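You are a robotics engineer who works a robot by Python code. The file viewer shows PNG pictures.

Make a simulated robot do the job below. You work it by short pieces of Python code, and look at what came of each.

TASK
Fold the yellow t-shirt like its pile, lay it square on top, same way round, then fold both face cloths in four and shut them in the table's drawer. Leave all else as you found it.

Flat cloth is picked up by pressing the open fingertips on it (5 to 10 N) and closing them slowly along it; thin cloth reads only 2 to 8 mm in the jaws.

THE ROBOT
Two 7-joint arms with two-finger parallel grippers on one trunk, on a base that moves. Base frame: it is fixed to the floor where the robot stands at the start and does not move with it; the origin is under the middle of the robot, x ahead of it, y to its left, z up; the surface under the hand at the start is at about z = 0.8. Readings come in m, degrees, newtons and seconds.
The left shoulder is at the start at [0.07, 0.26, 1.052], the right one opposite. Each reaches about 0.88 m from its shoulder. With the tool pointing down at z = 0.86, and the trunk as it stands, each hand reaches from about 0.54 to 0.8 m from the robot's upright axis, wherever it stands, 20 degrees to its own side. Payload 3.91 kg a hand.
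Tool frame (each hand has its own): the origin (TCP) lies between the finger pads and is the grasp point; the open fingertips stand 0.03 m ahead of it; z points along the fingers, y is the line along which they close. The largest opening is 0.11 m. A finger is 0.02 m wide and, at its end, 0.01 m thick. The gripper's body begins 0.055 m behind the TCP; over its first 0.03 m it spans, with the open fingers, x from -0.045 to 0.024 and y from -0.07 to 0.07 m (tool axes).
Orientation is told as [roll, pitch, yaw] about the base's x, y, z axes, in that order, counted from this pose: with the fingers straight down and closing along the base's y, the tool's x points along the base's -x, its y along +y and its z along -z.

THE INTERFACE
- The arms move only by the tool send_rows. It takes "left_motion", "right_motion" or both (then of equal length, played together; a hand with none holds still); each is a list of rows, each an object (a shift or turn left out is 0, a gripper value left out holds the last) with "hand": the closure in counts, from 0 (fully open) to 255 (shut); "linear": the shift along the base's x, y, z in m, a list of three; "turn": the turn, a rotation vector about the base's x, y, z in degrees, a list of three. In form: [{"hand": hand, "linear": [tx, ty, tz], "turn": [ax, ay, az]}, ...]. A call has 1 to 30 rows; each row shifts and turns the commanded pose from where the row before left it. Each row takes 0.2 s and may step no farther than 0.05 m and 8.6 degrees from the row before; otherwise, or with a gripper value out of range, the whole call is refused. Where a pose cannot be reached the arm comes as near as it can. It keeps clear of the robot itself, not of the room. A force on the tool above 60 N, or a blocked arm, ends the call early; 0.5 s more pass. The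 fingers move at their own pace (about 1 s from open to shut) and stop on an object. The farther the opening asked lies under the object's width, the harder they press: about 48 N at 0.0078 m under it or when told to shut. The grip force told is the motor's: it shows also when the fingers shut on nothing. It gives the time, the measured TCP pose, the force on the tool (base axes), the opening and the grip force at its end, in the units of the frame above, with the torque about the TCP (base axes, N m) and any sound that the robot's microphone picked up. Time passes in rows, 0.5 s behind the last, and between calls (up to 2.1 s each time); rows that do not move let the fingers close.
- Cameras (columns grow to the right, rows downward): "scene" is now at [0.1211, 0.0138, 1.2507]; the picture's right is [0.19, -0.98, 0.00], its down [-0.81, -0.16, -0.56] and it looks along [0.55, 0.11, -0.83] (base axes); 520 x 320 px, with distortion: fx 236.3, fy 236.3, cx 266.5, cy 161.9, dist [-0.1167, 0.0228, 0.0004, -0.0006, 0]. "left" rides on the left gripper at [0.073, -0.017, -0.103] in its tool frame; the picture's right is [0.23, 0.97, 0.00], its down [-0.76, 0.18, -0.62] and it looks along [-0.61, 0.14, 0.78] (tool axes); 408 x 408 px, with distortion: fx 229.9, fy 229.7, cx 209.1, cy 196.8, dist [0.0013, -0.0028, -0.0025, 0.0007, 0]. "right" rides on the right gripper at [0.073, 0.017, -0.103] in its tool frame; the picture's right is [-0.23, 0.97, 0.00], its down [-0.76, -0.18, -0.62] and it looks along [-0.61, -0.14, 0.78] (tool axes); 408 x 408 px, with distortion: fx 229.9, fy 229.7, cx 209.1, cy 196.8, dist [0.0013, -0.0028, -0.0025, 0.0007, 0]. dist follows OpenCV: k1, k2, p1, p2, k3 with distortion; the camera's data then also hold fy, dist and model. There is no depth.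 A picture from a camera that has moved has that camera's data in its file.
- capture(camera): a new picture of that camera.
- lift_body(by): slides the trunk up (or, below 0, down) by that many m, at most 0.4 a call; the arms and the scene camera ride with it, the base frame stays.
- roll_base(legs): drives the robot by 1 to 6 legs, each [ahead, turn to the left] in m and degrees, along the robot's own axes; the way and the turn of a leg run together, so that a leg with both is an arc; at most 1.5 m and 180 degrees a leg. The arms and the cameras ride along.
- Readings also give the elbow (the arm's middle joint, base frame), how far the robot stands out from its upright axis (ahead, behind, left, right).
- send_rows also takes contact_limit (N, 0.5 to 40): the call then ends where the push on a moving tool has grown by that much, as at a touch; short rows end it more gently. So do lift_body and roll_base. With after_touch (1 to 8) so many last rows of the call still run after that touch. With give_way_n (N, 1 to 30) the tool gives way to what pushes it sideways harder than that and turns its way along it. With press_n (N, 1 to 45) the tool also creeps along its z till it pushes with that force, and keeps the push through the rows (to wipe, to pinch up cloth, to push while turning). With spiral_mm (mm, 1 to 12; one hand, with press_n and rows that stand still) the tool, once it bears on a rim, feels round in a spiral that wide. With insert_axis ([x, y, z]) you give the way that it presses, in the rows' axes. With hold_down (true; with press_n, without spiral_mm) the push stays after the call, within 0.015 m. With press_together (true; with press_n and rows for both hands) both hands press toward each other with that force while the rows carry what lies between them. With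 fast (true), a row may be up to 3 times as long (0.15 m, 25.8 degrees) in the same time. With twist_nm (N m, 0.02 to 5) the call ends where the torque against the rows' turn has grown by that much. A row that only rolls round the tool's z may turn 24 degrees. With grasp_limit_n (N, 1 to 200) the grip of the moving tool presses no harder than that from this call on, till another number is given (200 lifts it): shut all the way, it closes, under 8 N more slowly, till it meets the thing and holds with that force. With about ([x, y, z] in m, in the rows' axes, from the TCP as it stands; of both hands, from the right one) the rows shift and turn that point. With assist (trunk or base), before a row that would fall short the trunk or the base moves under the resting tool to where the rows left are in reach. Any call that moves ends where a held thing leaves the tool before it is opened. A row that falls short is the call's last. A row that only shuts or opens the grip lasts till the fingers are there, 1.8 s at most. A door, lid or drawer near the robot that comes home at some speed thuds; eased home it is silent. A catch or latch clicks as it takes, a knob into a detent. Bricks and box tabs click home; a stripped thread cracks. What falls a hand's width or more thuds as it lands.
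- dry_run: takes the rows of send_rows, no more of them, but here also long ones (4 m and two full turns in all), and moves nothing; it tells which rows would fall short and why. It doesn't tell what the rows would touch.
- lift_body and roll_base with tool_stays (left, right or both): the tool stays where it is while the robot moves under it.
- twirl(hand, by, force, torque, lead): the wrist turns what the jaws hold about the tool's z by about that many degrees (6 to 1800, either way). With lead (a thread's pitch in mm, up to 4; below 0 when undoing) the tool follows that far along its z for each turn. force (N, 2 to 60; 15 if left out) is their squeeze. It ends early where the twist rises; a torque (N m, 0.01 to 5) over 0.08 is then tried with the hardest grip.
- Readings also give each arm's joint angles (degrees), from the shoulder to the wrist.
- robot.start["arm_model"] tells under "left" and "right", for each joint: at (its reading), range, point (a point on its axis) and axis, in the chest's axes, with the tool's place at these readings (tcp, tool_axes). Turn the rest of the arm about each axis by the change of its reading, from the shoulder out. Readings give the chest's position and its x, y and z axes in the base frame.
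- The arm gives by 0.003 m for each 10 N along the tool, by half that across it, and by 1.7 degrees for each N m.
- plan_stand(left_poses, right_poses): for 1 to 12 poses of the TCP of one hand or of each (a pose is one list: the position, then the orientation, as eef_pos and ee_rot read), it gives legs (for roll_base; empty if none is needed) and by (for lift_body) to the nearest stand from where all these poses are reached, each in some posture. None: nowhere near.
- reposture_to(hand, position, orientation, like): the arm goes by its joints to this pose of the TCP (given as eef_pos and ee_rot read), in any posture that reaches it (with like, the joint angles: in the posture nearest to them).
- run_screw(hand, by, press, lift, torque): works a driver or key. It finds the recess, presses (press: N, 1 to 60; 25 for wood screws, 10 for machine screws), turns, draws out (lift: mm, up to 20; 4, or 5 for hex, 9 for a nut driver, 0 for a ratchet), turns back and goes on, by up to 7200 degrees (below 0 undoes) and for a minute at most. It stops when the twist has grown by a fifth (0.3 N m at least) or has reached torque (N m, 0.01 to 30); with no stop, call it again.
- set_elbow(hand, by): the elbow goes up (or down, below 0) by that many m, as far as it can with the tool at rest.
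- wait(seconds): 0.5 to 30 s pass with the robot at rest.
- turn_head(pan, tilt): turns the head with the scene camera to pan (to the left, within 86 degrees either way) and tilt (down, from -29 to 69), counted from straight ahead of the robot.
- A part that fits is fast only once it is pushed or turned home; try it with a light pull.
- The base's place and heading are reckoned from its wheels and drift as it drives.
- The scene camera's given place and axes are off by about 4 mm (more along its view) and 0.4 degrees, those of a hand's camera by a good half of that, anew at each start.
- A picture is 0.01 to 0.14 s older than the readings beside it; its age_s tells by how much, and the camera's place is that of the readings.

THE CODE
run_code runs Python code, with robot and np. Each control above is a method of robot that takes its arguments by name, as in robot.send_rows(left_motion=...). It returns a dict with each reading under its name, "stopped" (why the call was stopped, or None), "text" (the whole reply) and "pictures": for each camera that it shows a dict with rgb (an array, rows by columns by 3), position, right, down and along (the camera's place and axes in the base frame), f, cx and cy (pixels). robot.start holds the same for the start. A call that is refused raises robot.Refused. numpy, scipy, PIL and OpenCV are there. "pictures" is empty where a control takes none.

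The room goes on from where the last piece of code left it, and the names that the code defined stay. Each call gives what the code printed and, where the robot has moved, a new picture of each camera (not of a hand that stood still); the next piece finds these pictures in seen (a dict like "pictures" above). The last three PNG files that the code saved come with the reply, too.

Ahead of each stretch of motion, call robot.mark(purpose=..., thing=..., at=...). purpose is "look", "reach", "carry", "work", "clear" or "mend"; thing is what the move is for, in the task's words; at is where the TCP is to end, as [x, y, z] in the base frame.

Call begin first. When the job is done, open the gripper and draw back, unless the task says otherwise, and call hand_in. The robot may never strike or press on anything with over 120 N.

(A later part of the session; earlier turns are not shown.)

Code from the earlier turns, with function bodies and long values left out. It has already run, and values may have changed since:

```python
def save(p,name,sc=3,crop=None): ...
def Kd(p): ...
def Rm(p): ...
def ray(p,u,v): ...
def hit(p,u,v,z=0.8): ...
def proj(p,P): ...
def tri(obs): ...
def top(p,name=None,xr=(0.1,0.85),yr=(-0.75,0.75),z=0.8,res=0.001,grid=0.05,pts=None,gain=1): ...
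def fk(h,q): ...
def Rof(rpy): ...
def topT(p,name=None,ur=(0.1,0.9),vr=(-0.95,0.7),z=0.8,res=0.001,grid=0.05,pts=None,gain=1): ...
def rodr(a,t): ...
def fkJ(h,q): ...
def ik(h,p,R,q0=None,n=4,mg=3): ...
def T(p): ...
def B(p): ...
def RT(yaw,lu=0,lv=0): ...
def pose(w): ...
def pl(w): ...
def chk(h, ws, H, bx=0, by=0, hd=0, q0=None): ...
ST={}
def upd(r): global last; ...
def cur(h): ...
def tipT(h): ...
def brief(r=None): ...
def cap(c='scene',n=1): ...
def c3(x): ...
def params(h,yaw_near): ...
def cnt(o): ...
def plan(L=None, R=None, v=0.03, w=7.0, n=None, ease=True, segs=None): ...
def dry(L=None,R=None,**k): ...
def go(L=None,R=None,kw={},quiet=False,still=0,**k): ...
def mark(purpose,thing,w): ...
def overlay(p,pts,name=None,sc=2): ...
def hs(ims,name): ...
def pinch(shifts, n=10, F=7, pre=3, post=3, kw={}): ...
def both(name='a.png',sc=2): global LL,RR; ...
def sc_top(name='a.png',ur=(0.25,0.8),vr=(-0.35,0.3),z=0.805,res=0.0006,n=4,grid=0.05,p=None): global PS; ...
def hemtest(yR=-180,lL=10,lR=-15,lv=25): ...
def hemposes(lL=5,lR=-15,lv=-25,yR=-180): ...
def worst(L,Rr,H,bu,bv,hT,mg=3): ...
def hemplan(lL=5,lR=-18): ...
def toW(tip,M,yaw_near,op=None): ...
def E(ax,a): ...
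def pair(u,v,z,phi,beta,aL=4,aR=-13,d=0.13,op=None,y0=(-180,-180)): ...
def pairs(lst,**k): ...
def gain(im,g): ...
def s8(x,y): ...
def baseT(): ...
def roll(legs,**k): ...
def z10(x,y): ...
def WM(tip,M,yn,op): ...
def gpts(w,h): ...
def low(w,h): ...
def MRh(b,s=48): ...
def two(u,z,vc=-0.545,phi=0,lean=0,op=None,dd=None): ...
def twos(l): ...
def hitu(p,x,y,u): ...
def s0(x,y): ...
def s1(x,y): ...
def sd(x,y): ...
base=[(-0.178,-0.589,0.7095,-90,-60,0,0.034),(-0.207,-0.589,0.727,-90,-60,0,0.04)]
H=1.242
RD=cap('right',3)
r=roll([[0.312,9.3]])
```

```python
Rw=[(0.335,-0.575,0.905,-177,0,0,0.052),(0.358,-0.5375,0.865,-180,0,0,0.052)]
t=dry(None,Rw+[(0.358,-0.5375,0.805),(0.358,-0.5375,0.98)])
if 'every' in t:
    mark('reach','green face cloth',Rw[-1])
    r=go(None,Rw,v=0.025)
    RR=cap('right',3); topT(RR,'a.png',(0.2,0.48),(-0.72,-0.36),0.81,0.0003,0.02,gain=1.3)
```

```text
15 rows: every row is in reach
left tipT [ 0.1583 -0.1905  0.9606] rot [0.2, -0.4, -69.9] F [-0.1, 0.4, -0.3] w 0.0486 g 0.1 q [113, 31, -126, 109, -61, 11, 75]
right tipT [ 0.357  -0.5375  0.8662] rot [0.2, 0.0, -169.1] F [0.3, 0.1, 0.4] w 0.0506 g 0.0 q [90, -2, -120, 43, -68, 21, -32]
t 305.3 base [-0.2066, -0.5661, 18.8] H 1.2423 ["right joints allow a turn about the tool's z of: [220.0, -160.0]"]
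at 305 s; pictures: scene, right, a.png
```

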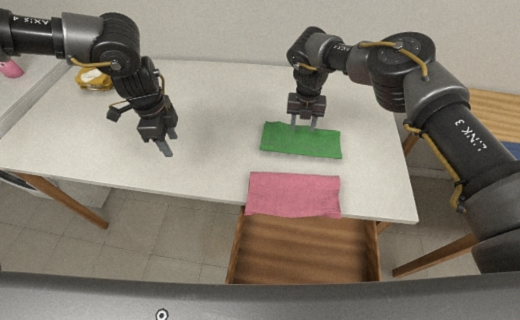

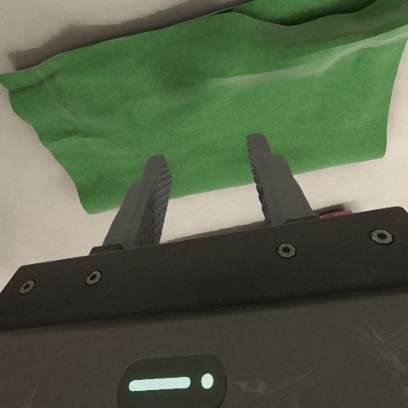

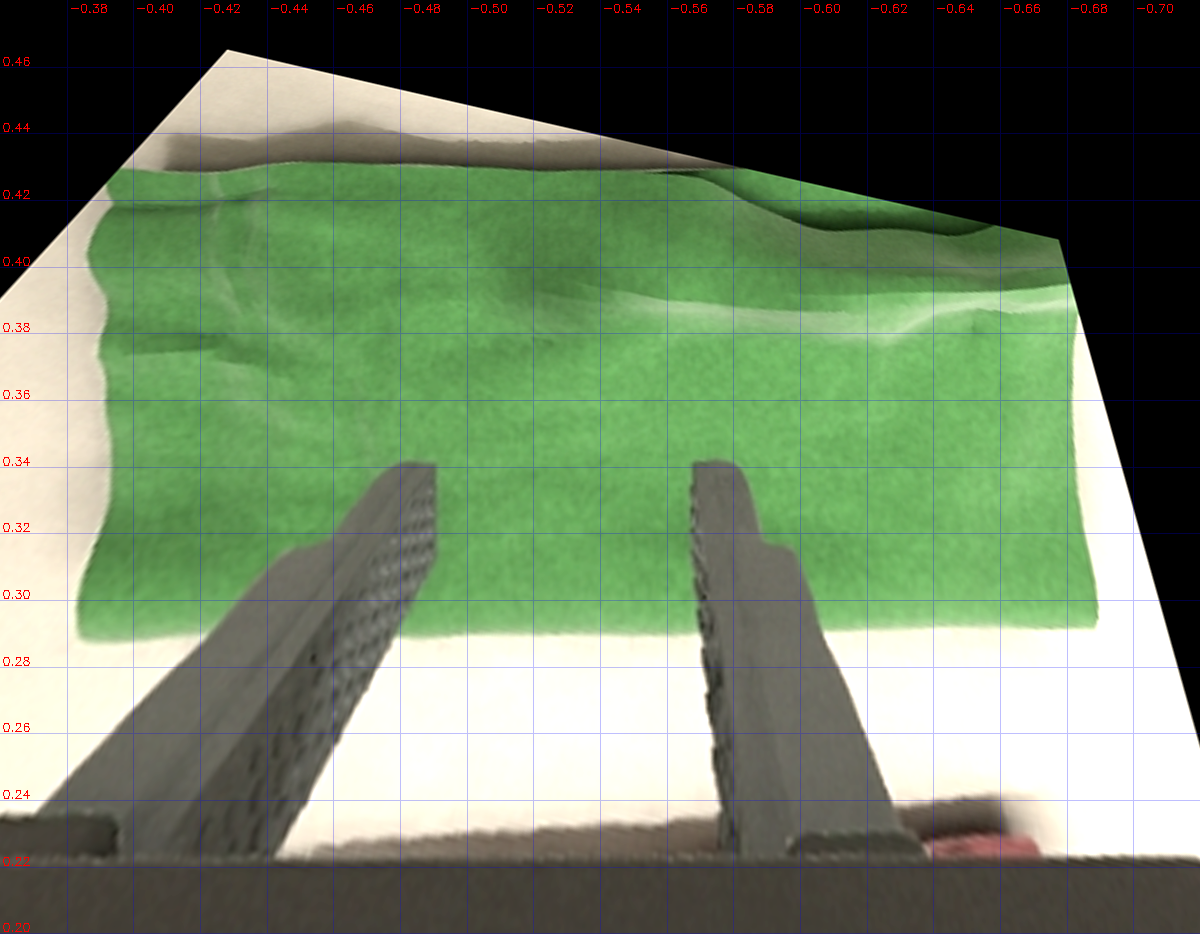

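```python
w=(0.361,-0.5345,0.8085,-180,0,0,0.052)
mark('reach','green face cloth',w)
r=go(None,[w],v=0.014,quiet=True)
r=pinch({'right':(0,0)},n=9,F=8,pre=4,post=3)
RR=cap('right',3); save(np.clip(RR['rgb'][:260]*1.4,0,255).astype(np.uint8),'b.png',3)
sc_top('c.png',(0.2,0.55),(-0.72,-0.35),0.81,0.0004,n=6)
```

```text
left tipT [ 0.1577 -0.1902  0.9608] rot [0.3, -0.4, -69.9] F [-0.2, 0.3, -0.3] w 0.0486 g 0.1 q [113, 31, -126, 109, -61, 11, 75]
right tipT [ 0.3609 -0.5335  0.8063] rot [-0.4, 0.4, -169.5] F [0.1, 1.7, 7.5] w 0.0088 g 41.5 q [82, -6, -126, 31, -62, 24, -34]
t 312.0 base [-0.2066, -0.5661, 18.8] H 1.2423 ["right joints allow a turn about the tool's z of: [220.0, -160.0]"]
at 312 s; pictures: scene, right, b.png, c.png
```

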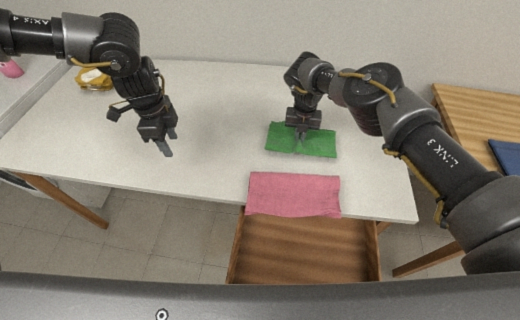

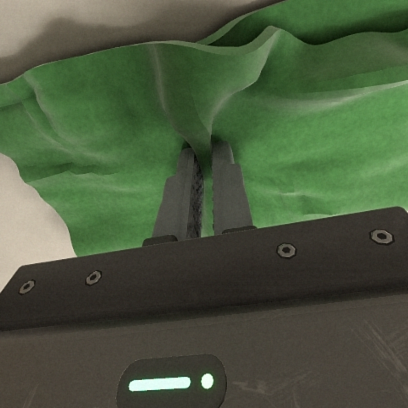

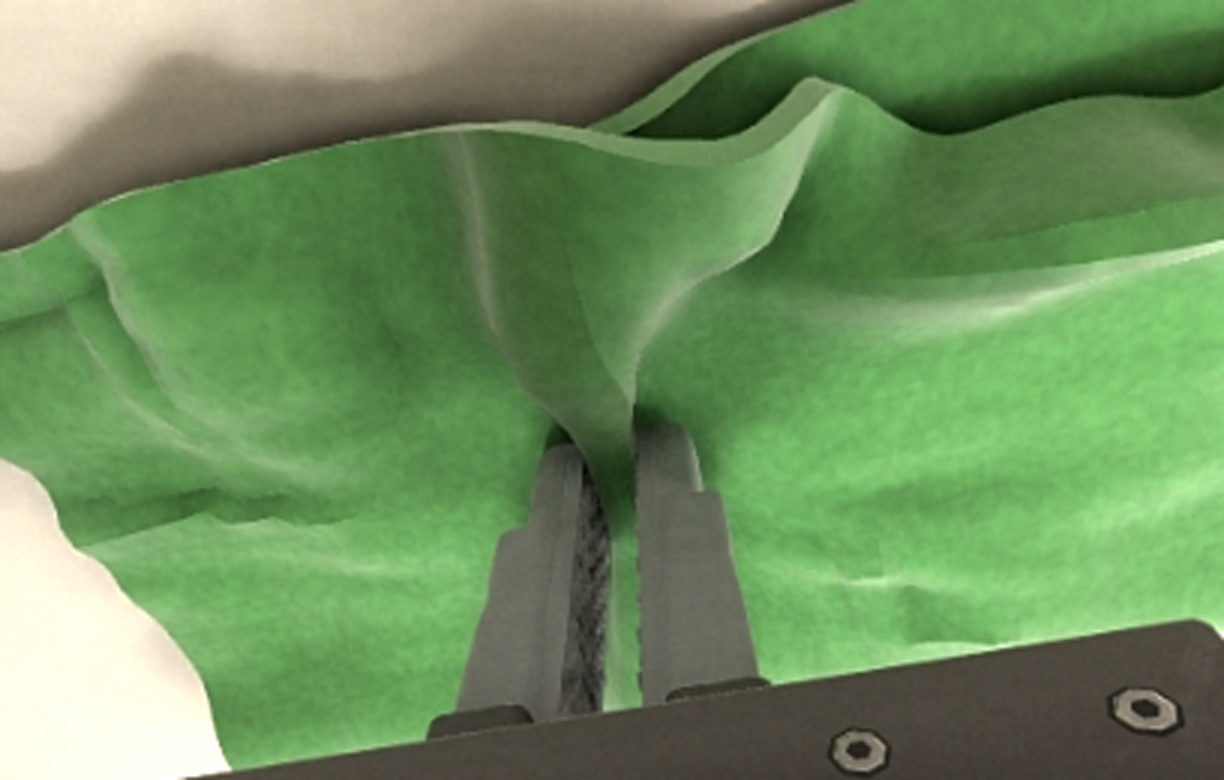

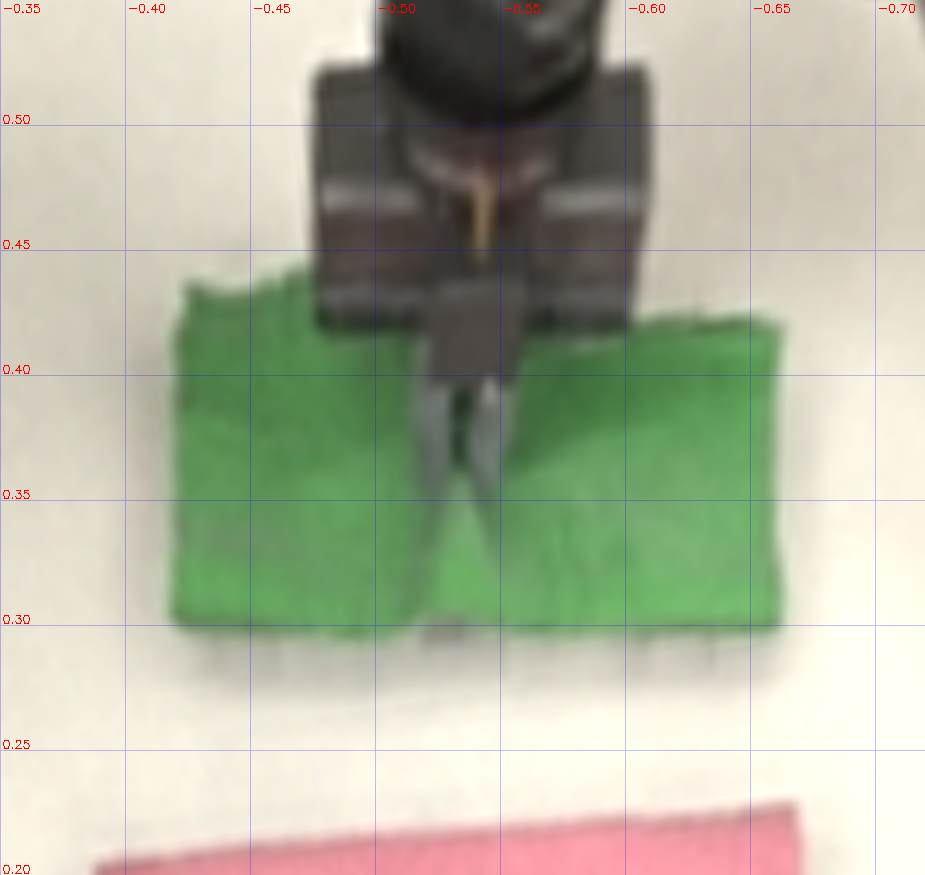

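```python
w=(0.361,-0.534,0.965,-180,0,0)
mark('work','green face cloth',w)
r=go(None,[w],v=0.016)
RR=cap('right',3); save(np.clip(RR['rgb'][:260]*1.4,0,255).astype(np.uint8),'b.png',3)
PS=cap('scene',6); save(PS,'s.png',8,(245,60,365,180))
```

```text
left tipT [ 0.1584 -0.1903  0.9606] rot [0.2, -0.4, -69.9] F [-0.3, 0.2, -0.2] w 0.0486 g 0.1 q [113, 31, -126, 109, -61, 11, 75]
right tipT [ 0.3607 -0.5348  0.9617] rot [-0.1, -0.2, -169.5] F [0.1, 0.1, 0.0] w 0.0088 g 40.6 q [100, -1, -120, 48, -73, 28, -30]
t 314.9 base [-0.2066, -0.5661, 18.8] H 1.2414 ["right joints allow a turn about the tool's z of: [210.0, -160.0]"]
at 316 s; pictures: scene, right, b.png, s.png
```

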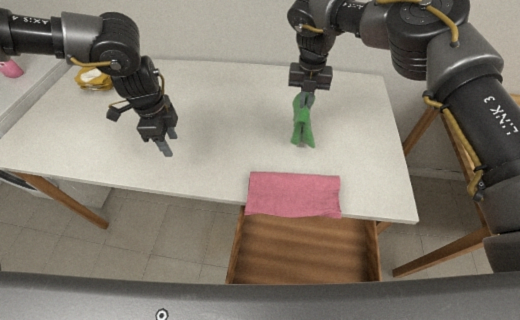

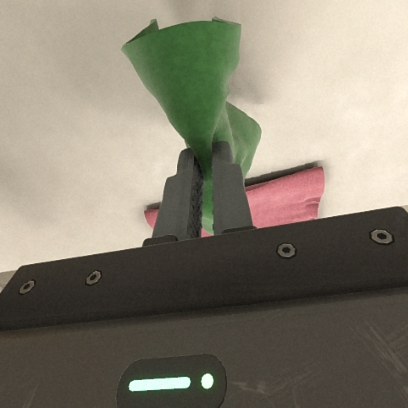

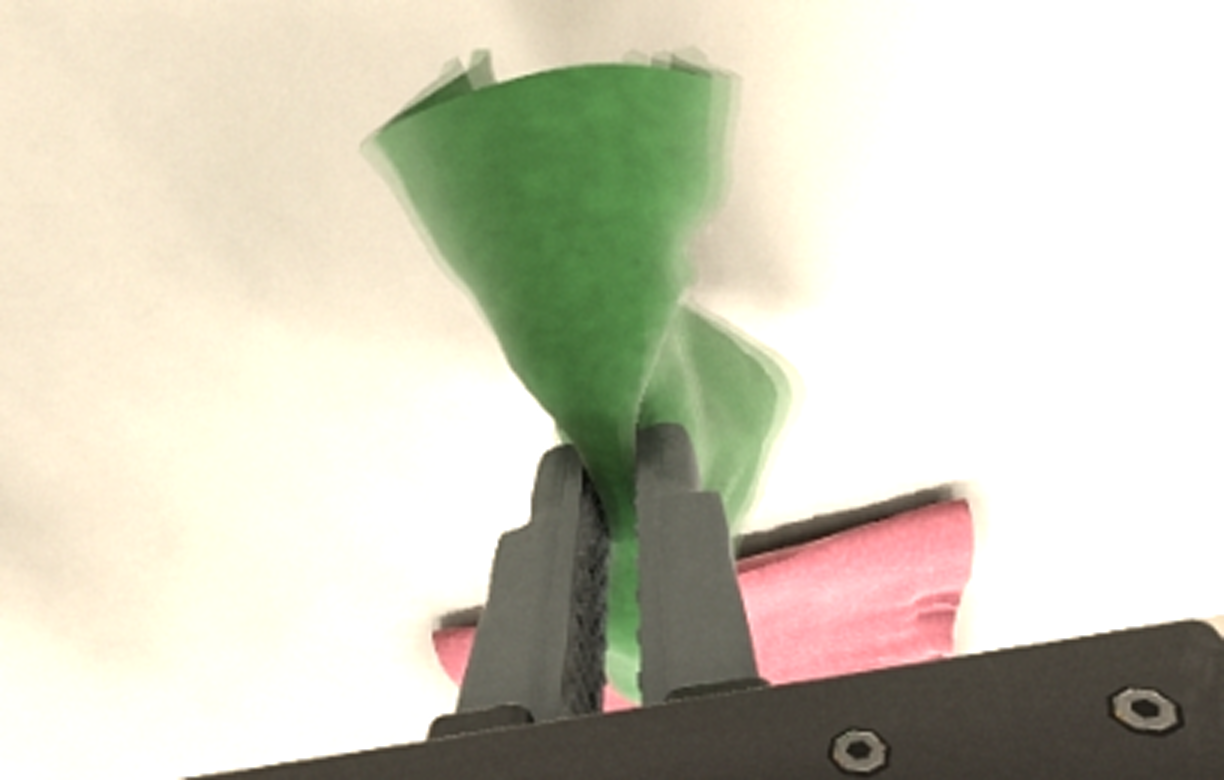

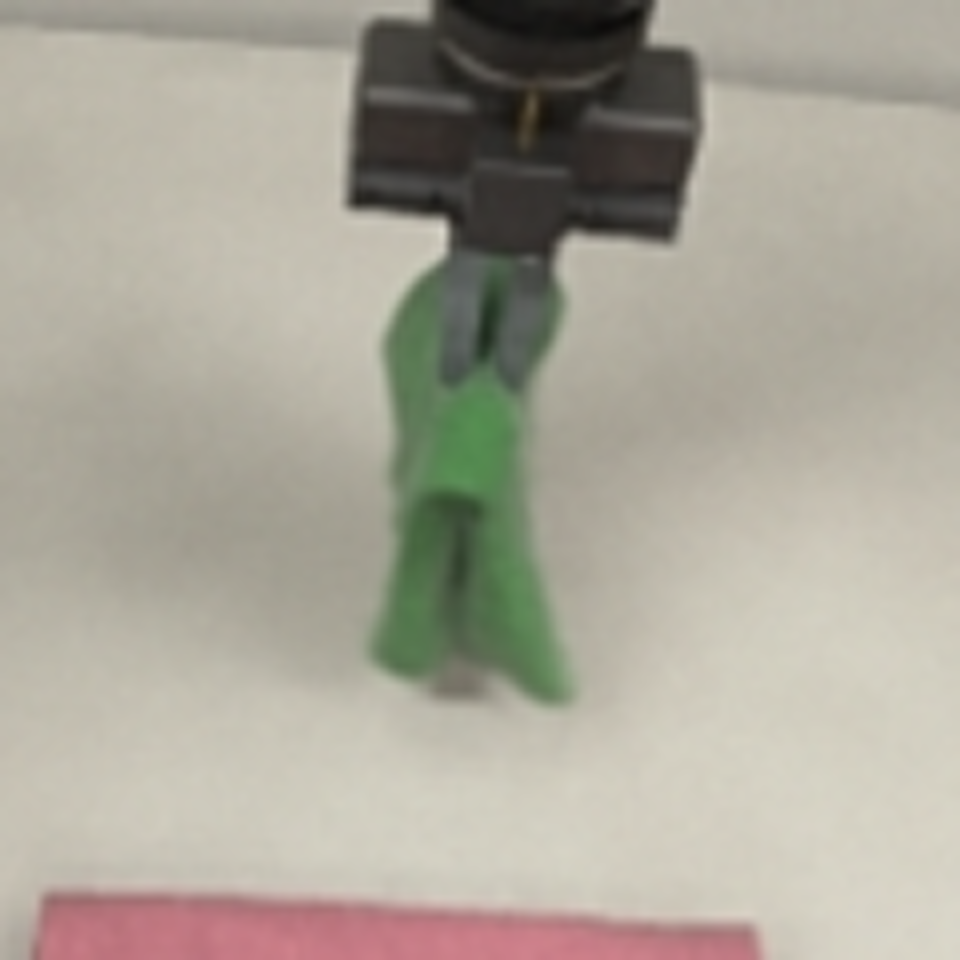

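```python
for xy in [(565,700),(400,675),(455,495)]:
    print([np.round(hitu(PS,245+xy[0]/8-.44,60+xy[1]/8-.44,u_),3) for u_ in (0.295,0.31)])
robot.mark(purpose='carry',thing='green face cloth',at=[float(a) for a in np.round(B([0.25,-0.55,0.99]),3)])
r=roll([[-0.115,0]])
sc_top('c.png',(-0.25,0.3),(-0.88,-0.3),0.76,0.0006,n=6)
```

```text
[array([ 0.295, -0.588,  0.86 ]), array([ 0.31 , -0.591,  0.842])]
[array([ 0.295, -0.523,  0.864]), array([ 0.31 , -0.523,  0.846])]
[array([ 0.295, -0.532,  0.965]), array([ 0.31 , -0.533,  0.95 ])]
left tipT [ 0.0466 -0.2072  0.9593] rot [0.1, -0.4, -69.9] F [0.1, 0.2, -0.4] w 0.0486 g 0.1 q [113, 31, -126, 109, -61, 11, 75]
right tipT [ 0.2487 -0.5519  0.9598] rot [0.0, -0.5, -169.6] F [0.4, 0.2, 0.0] w 0.0088 g 40.5 q [100, -1, -120, 47, -73, 28, -31]
t 318.1 base [-0.3125, -0.6038, 18.6] H 1.2413 []
baseT [-0.418 -0.536  8.   ]
at 319 s; pictures: scene, right, left, c.png
```

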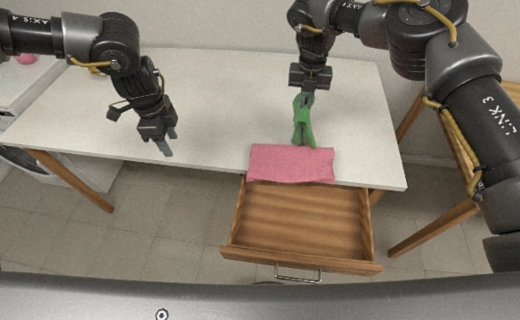

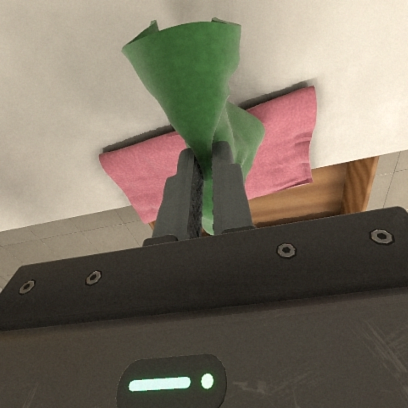

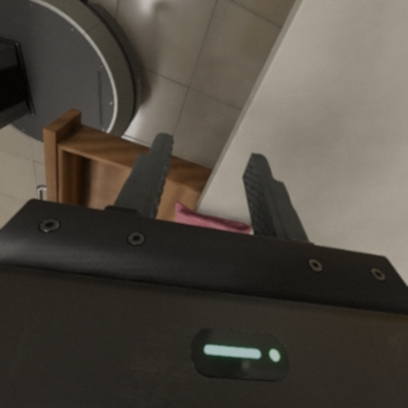

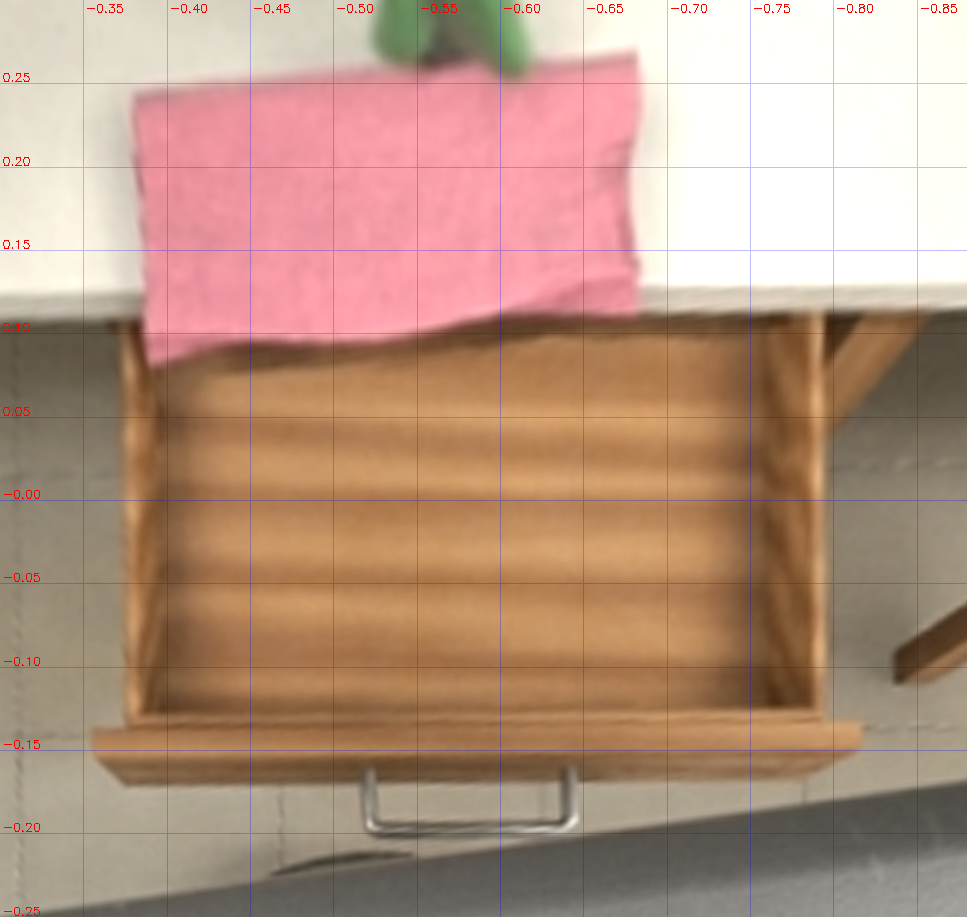

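```python
U=-0.033
R1=[(0.14,-0.535,0.975,-180,0,0),(0.03,-0.515,0.962,-180,0,0),(-0.025,-0.505,0.915,-180,0,0),(U,-0.51,0.85,-180,0,-3)]
R2=[(U,-0.535,0.818,-180,0,-8),(U,-0.58,0.795,-180,0,-13),(U,-0.63,0.772,-180,0,-17),(U,-0.67,0.75,-180,0,-20)]
R3=[(U,-0.70,0.732,-180,0,-20),(U,-0.725,0.718,-180,0,-20)]
t=dry(None,R1+R2+R3,v=0.025)
print([low(w,'right') for w in R3])
if 'every' in t:
    mark('carry','green face cloth',R1[-1])
    r=go(None,R1,v=0.025)
    PS=cap('scene',1); save(PS,'s.png',5,(200,130,400,290))
```

```text
28 rows: every row is in reach
[array([0.788, 0.728, 0.834, 0.873]), array([0.774, 0.714, 0.82 , 0.859])]
left tipT [ 0.0446 -0.2073  0.9606] rot [0.2, -0.4, -69.9] F [-0.3, 0.2, -0.1] w 0.0486 g 0.0 q [113, 31, -126, 109, -61, 11, 75]
right tipT [-0.0349 -0.5103  0.8512] rot [-3.0, 0.3, -169.4] F [0.1, 0.2, 0.2] w 0.0088 g 41.6 q [92, 2, -115, 114, -63, -9, 28]
t 324.6 base [-0.3125, -0.6038, 18.6] H 1.2413 ["right joints allow a turn about the tool's z of: [140.0, -200.0]"]
at 325 s; pictures: scene, right, s.png
```

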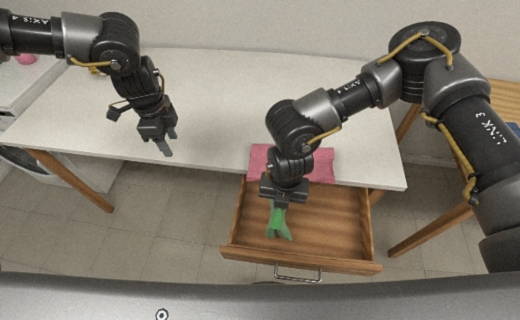

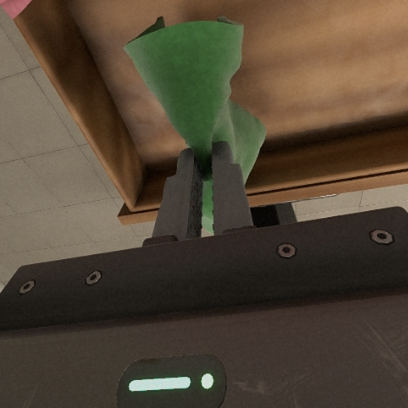

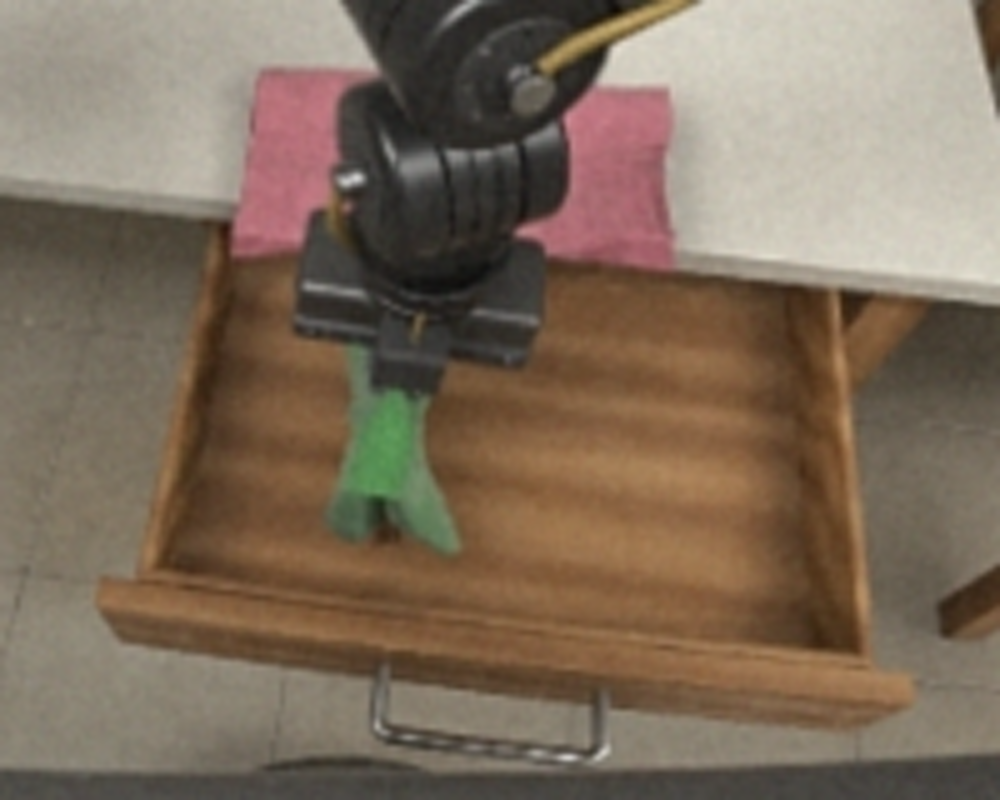

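```python
R2=[(U,-0.53,0.815,-180,0,-8),(U,-0.575,0.793,-180,0,-13),(U,-0.625,0.775,-180,0,-17),(U,-0.668,0.753,-180,0,-20)]
mark('carry','green face cloth',R2[-1])
r=go(None,R2,v=0.018)
RR=cap('right',2); save(np.clip(RR['rgb'][:260]*1.7,0,255).astype(np.uint8),'b.png',3)
PS=cap('scene',4); save(PS,'s.png',7,(230,150,390,280))
```

```text
left tipT [ 0.0447 -0.2076  0.9607] rot [0.2, -0.4, -69.9] F [-0.1, 0.0, -0.1] w 0.0486 g 0.0 q [113, 31, -126, 109, -61, 11, 75]
right tipT [-0.0334 -0.6682  0.7533] rot [-20.0, 0.0, -169.4] F [0.2, 0.3, 0.2] w 0.0088 g 41.2 q [75, 42, -122, 120, -35, -24, -19]
t 328.2 base [-0.3125, -0.6038, 18.6] H 1.2406 ["right joints allow a turn about the tool's z of: [190.0, -150.0]"]
at 329 s; pictures: scene, right, b.png, s.png
```

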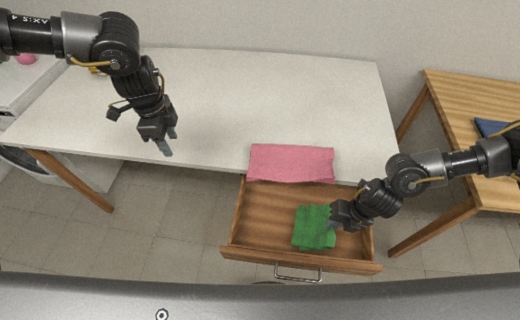

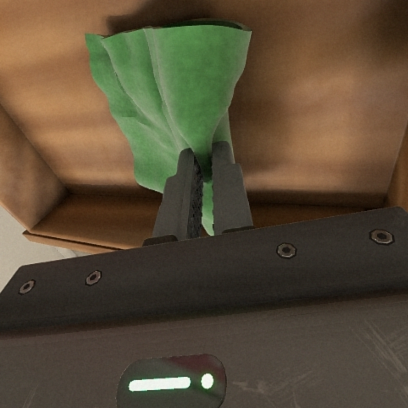

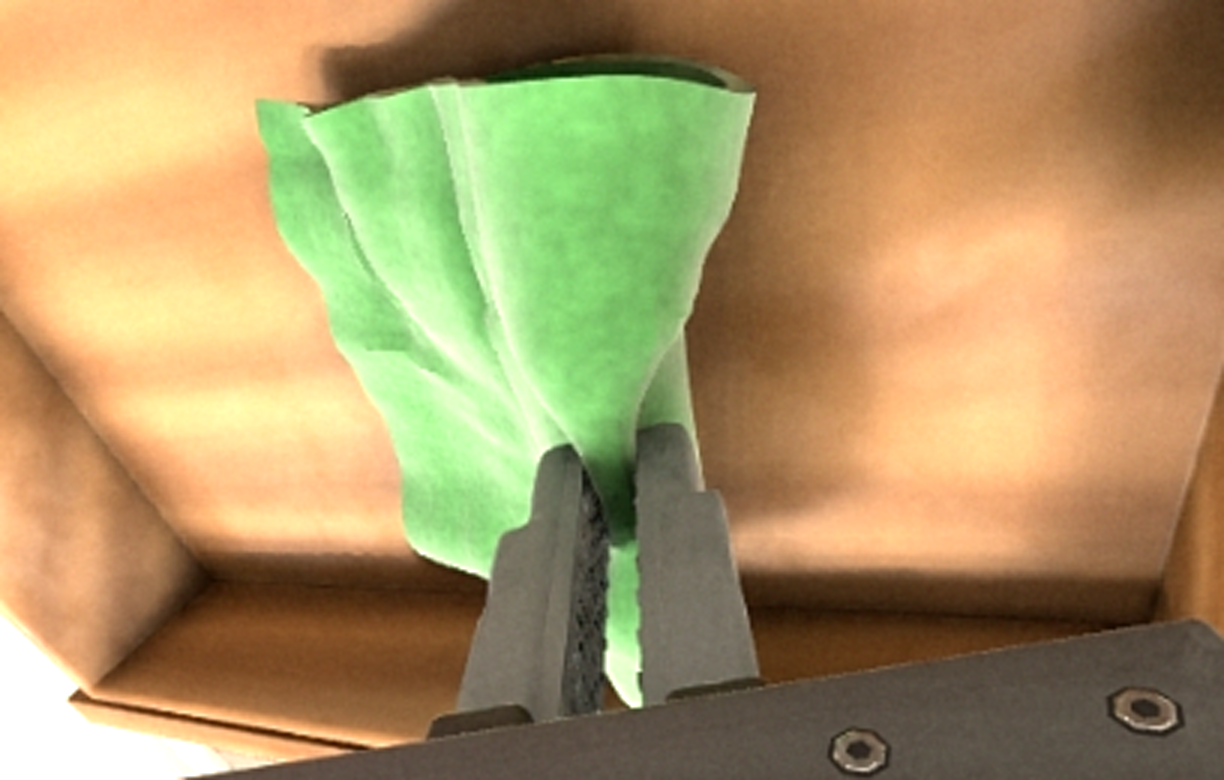

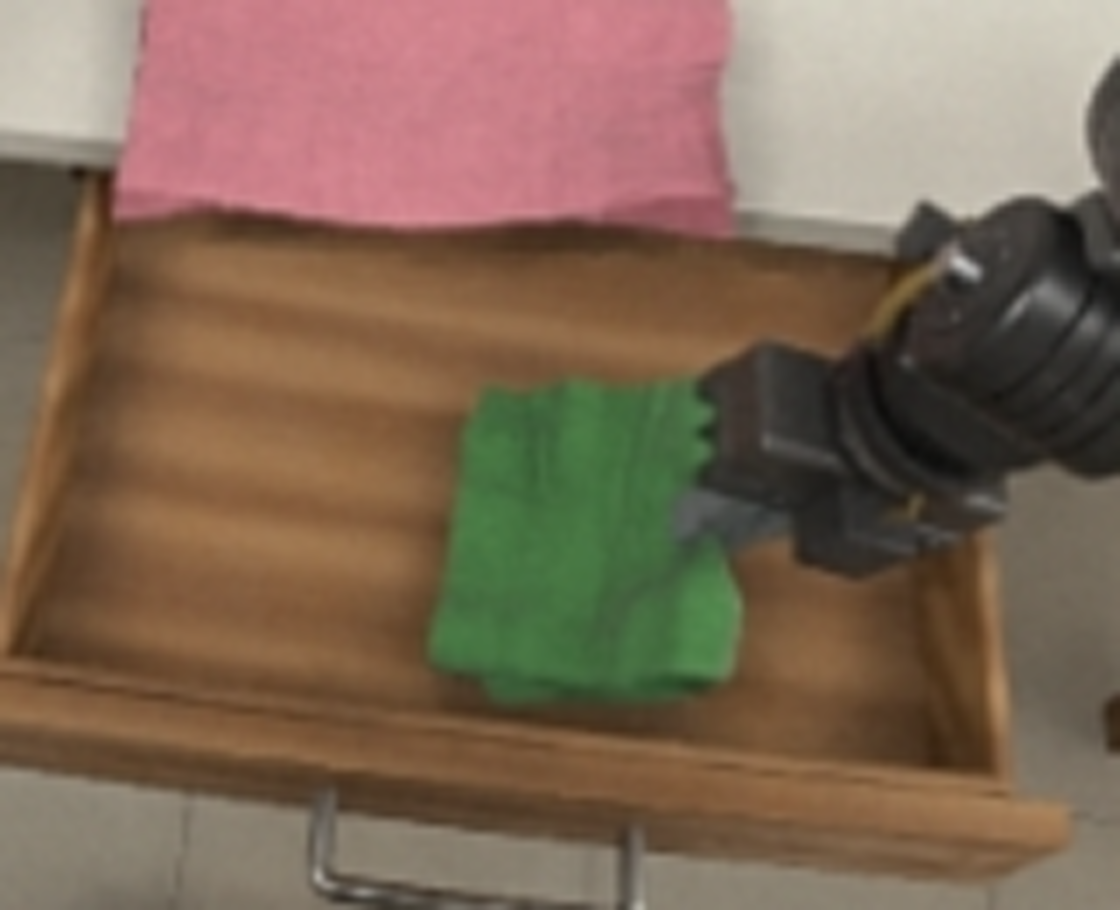

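```python
R3=[(U,-0.70,0.732,-180,0,-21),(U,-0.723,0.716,-180,0,-22)]
print([low(w,'right') for w in R3])
mark('carry','green face cloth',R3[-1])
r=go(None,R3,v=0.014)
RR=cap('right',2); save(np.clip(RR['rgb'][:260]*1.7,0,255).astype(np.uint8),'b.png',3)
sc_top('c.png',(-0.16,0.12),(-0.82,-0.52),0.70,0.0003,n=6,grid=0.02)
```

```text
[array([0.786, 0.728, 0.833, 0.871]), array([0.769, 0.712, 0.815, 0.853])]
left tipT [ 0.0447 -0.2076  0.9606] rot [0.2, -0.4, -69.9] F [-0.1, -0.1, -0.2] w 0.0486 g 0.1 q [113, 31, -126, 109, -61, 11, 75]
right tipT [-0.0326 -0.7235  0.7156] rot [-22.0, -0.3, -169.2] F [0.2, 0.2, 0.6] w 0.0088 g 41.7 q [69, 50, -123, 114, -26, -18, -35]
t 331.2 base [-0.3125, -0.6038, 18.6] H 1.2406 ["right joints allow a turn about the tool's z of: [210.0, -140.0]"]
at 331 s; pictures: scene, right, b.png, c.png
```

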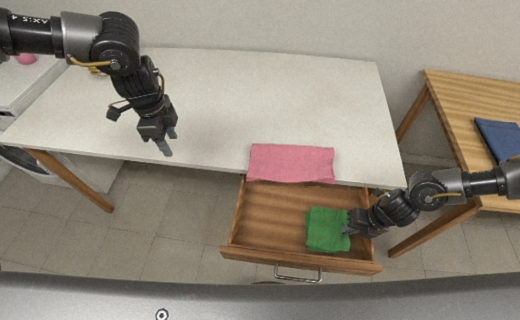

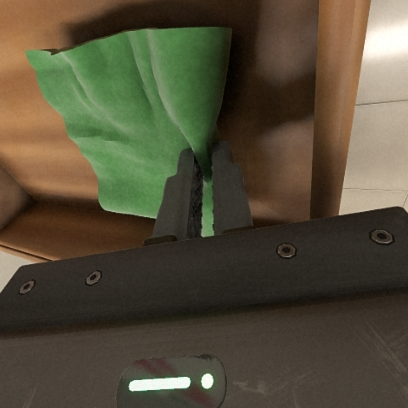

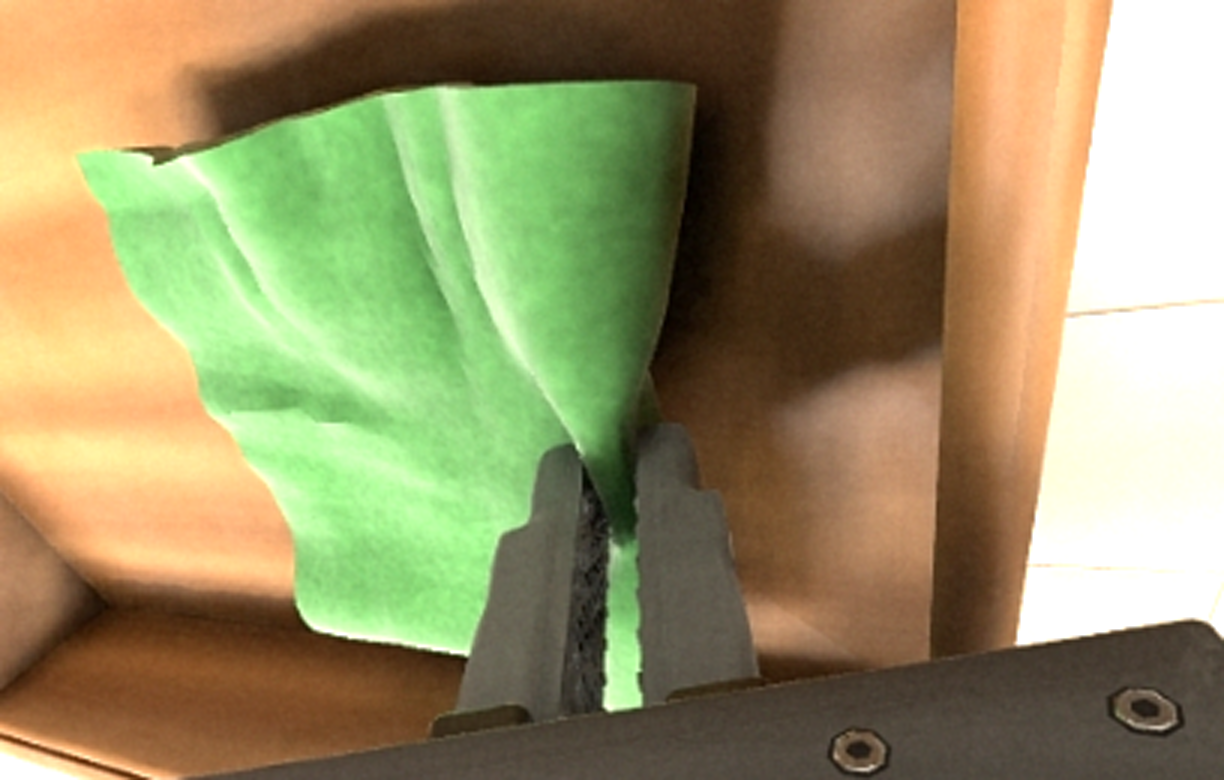

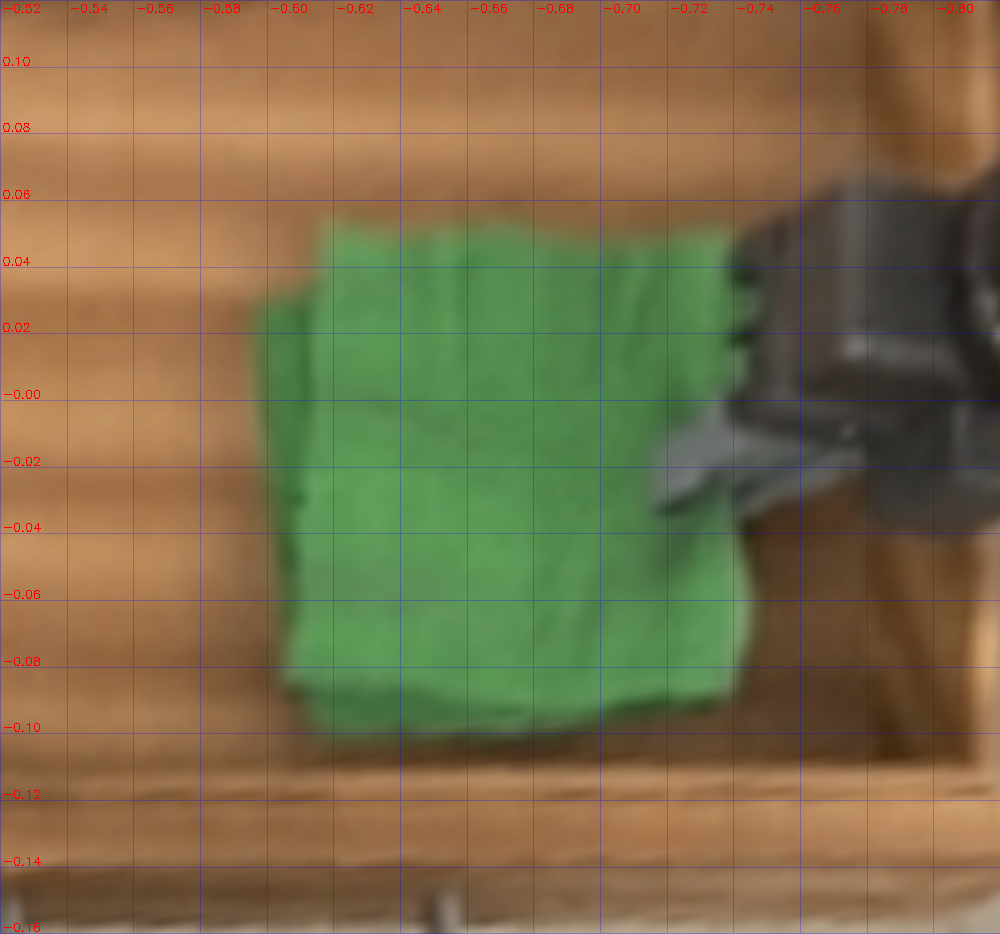

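```python
Rw=[(U,-0.7245,0.716,-180,0,-17,0.022),(U,-0.726,0.718,-180,0,-11,0.04),(U,-0.726,0.75,-180,0,-6,0.044),(U+0.005,-0.705,0.81,-180,0,0,0.05)]
mark('clear','green face cloth',Rw[-1])
r=go(None,Rw,segs=[2.5,2.5,2.5,3],ease=False)
RR=cap('right',3); topT(RR,'b.png',(-0.16,0.12),(-0.82,-0.52),0.705,0.0003,0.02,gain=1.8)
sc_top('c.png',(-0.16,0.12),(-0.82,-0.52),0.705,0.0003,n=6,grid=0.02)
```

```text
left tipT [ 0.0446 -0.2076  0.9606] rot [0.2, -0.4, -69.9] F [0.0, 0.2, -0.2] w 0.0486 g 0.1 q [113, 31, -126, 109, -61, 11, 75]
right tipT [-0.0289 -0.7047  0.8105] rot [-0.1, 0.1, -169.7] F [0.1, 0.1, 0.5] w 0.0497 g 0.1 q [89, 29, -125, 127, -60, -21, 11]
t 334.0 base [-0.3125, -0.6038, 18.6] H 1.2412 ["right joints allow a turn about the tool's z of: [160.0, -180.0]"]
at 334 s; pictures: scene, right, b.png, c.png
```

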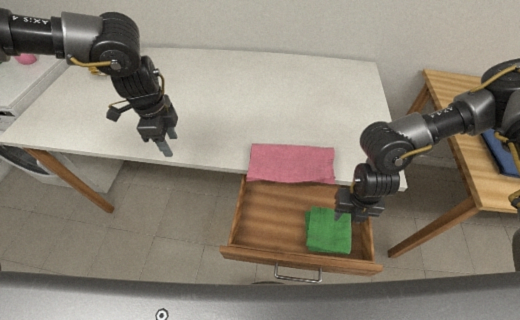

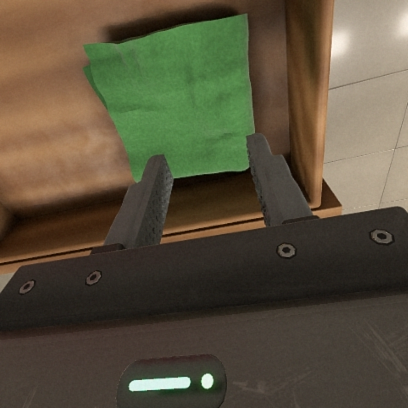

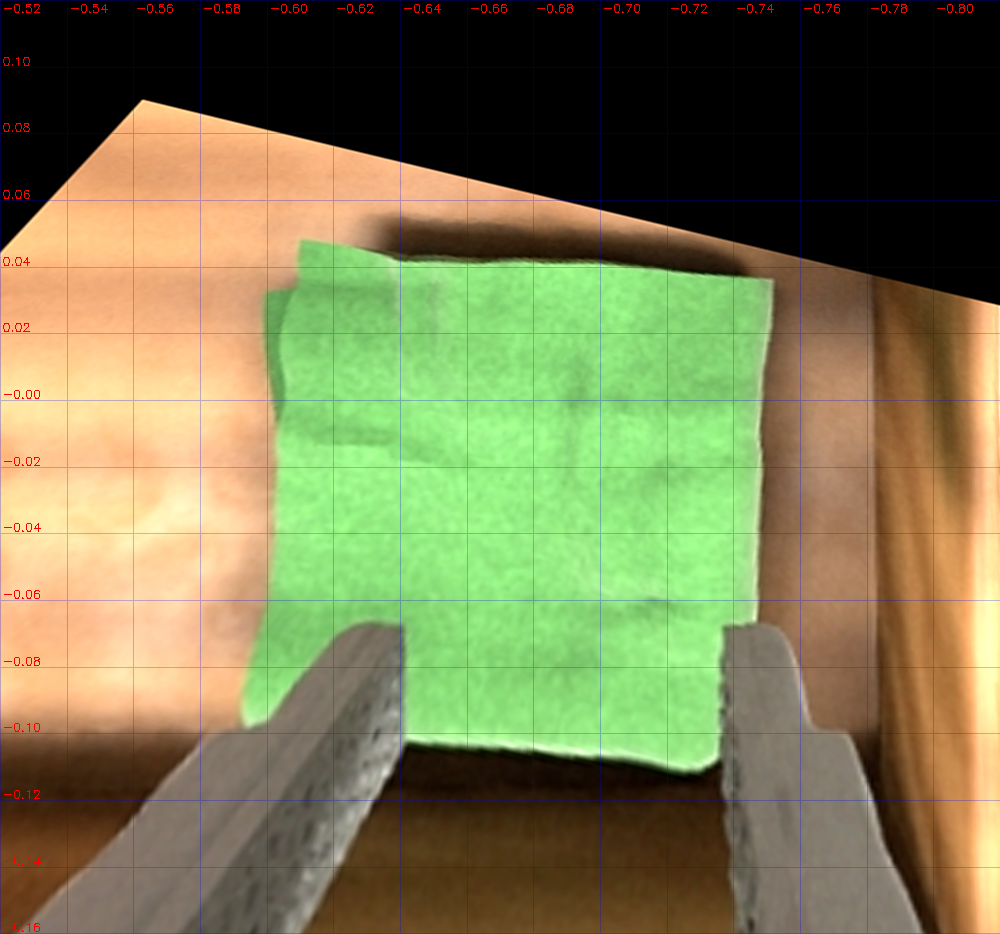

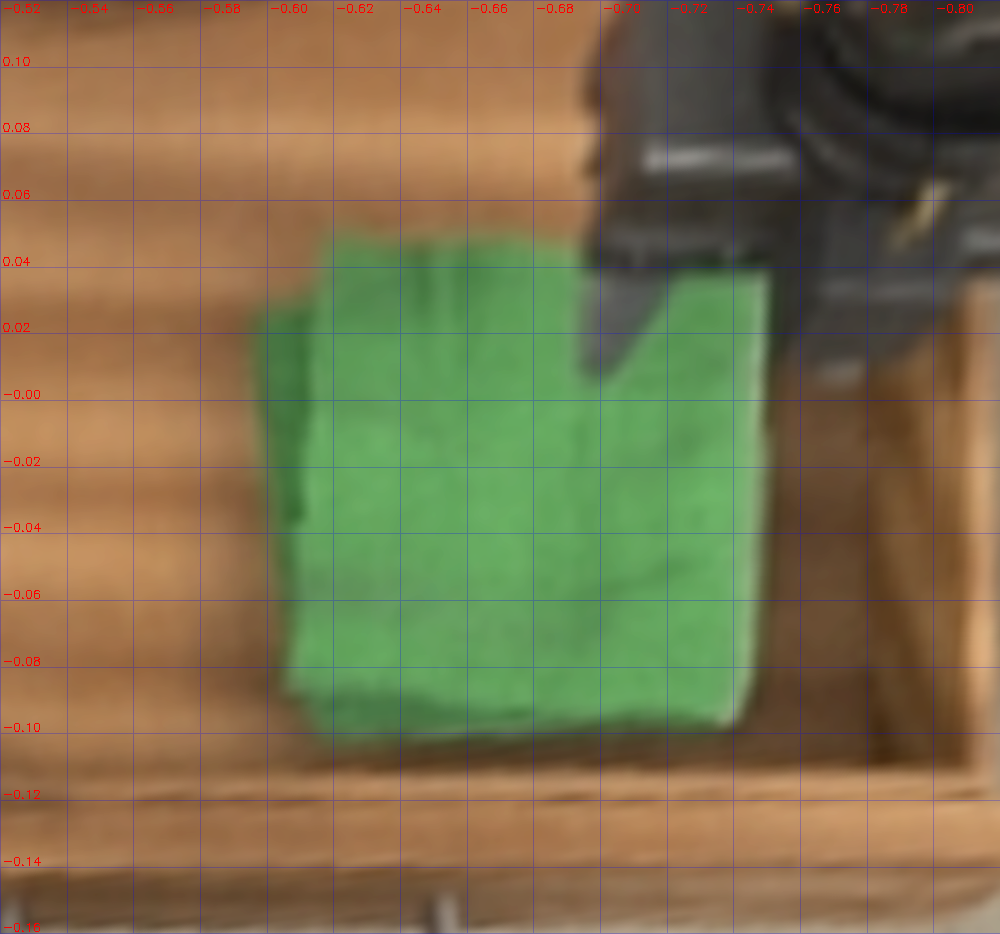

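```python
sc_top('c.png',(0.02,0.28),(-0.72,-0.36),0.812,0.0003,n=6,grid=0.02)
b=ST['robot x, y, heading']; H=ST['chest position'][2]
for ln in [5,10,15,20]:
    print(ln,'R',chk('right',[(U,-0.68,0.83,-180,0,3),(U,-0.55,0.78,-180,0,ln*0.7),(U,-0.45,0.716,-180,0,ln)],H,b[0],b[1],b[2],ST['right_joint angles']))
print('L',chk('left',[(0.143,-0.535,0.81,-176,0,0),(0.143,-0.535,0.97,-180,0,0),(U,-0.66,0.86,-180,0,10),(U,-0.55,0.78,-180,0,15),(U,-0.45,0.716,-180,0,20)],H,b[0],b[1],b[2],[97, -8, -136, 82, -43, 12, 9]))
dry(None,[(U,-0.68,0.83,-180,0,3),(U,-0.55,0.78,-180,0,10),(U,-0.45,0.716,-180,0,15)])
dry(None,[(U,-0.68,0.83,-180,0,3),(U,-0.55,0.78,-180,0,14),(U,-0.45,0.716,-180,0,20)])
```

```text
5 R [(0, [91, 21, -123, 128, -64, -17, 20]), (0, [84, 1, -121, 107, -64, -12, 22]), (0, [75, -14, -123, 79, -63, -7, 14])]
10 R [(0, [91, 21, -123, 128, -64, -17, 20]), (0, [84, -1, -121, 105, -67, -10, 24]), (0, [75, -19, -125, 73, -66, -2, 14])]
15 R [(0, [91, 21, -123, 128, -64, -17, 20]), (0, [85, -4, -122, 102, -69, -7, 24]), (0, [68, -20, -114, 62, -81, -9, 5])]
20 R [(0, [91, 21, -123, 128, -64, -17, 20]), (0, [85, -7, -123, 99, -71, -4, 25]), (17, [68, -20, -115, 63, -81, -8, 6])]
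L [(3, [78, -20, -104, 37, -74, 1, -34]), (0, [99, -17, -105, 52, -80, 17, -27]), (0, [81, -19, -99, 83, -72, -8, 4]), (0, [72, 0, -104, 97, -61, -18, -6]), (0, [65, 18, -108, 98, -47, -18, -26])]
12 rows: every row is in reach
12 rows: right hand would fall short: row 12 (row 12: joint 2, 5 at its end (1 is at the shoulder); short by 0.01 m and 0.0 degrees; the last pose is in reach with the trunk moved by -0.1 m; with assist the robot looks for a place from which the rows are in reach)
at 334 s; pictures: scene, c.png
```

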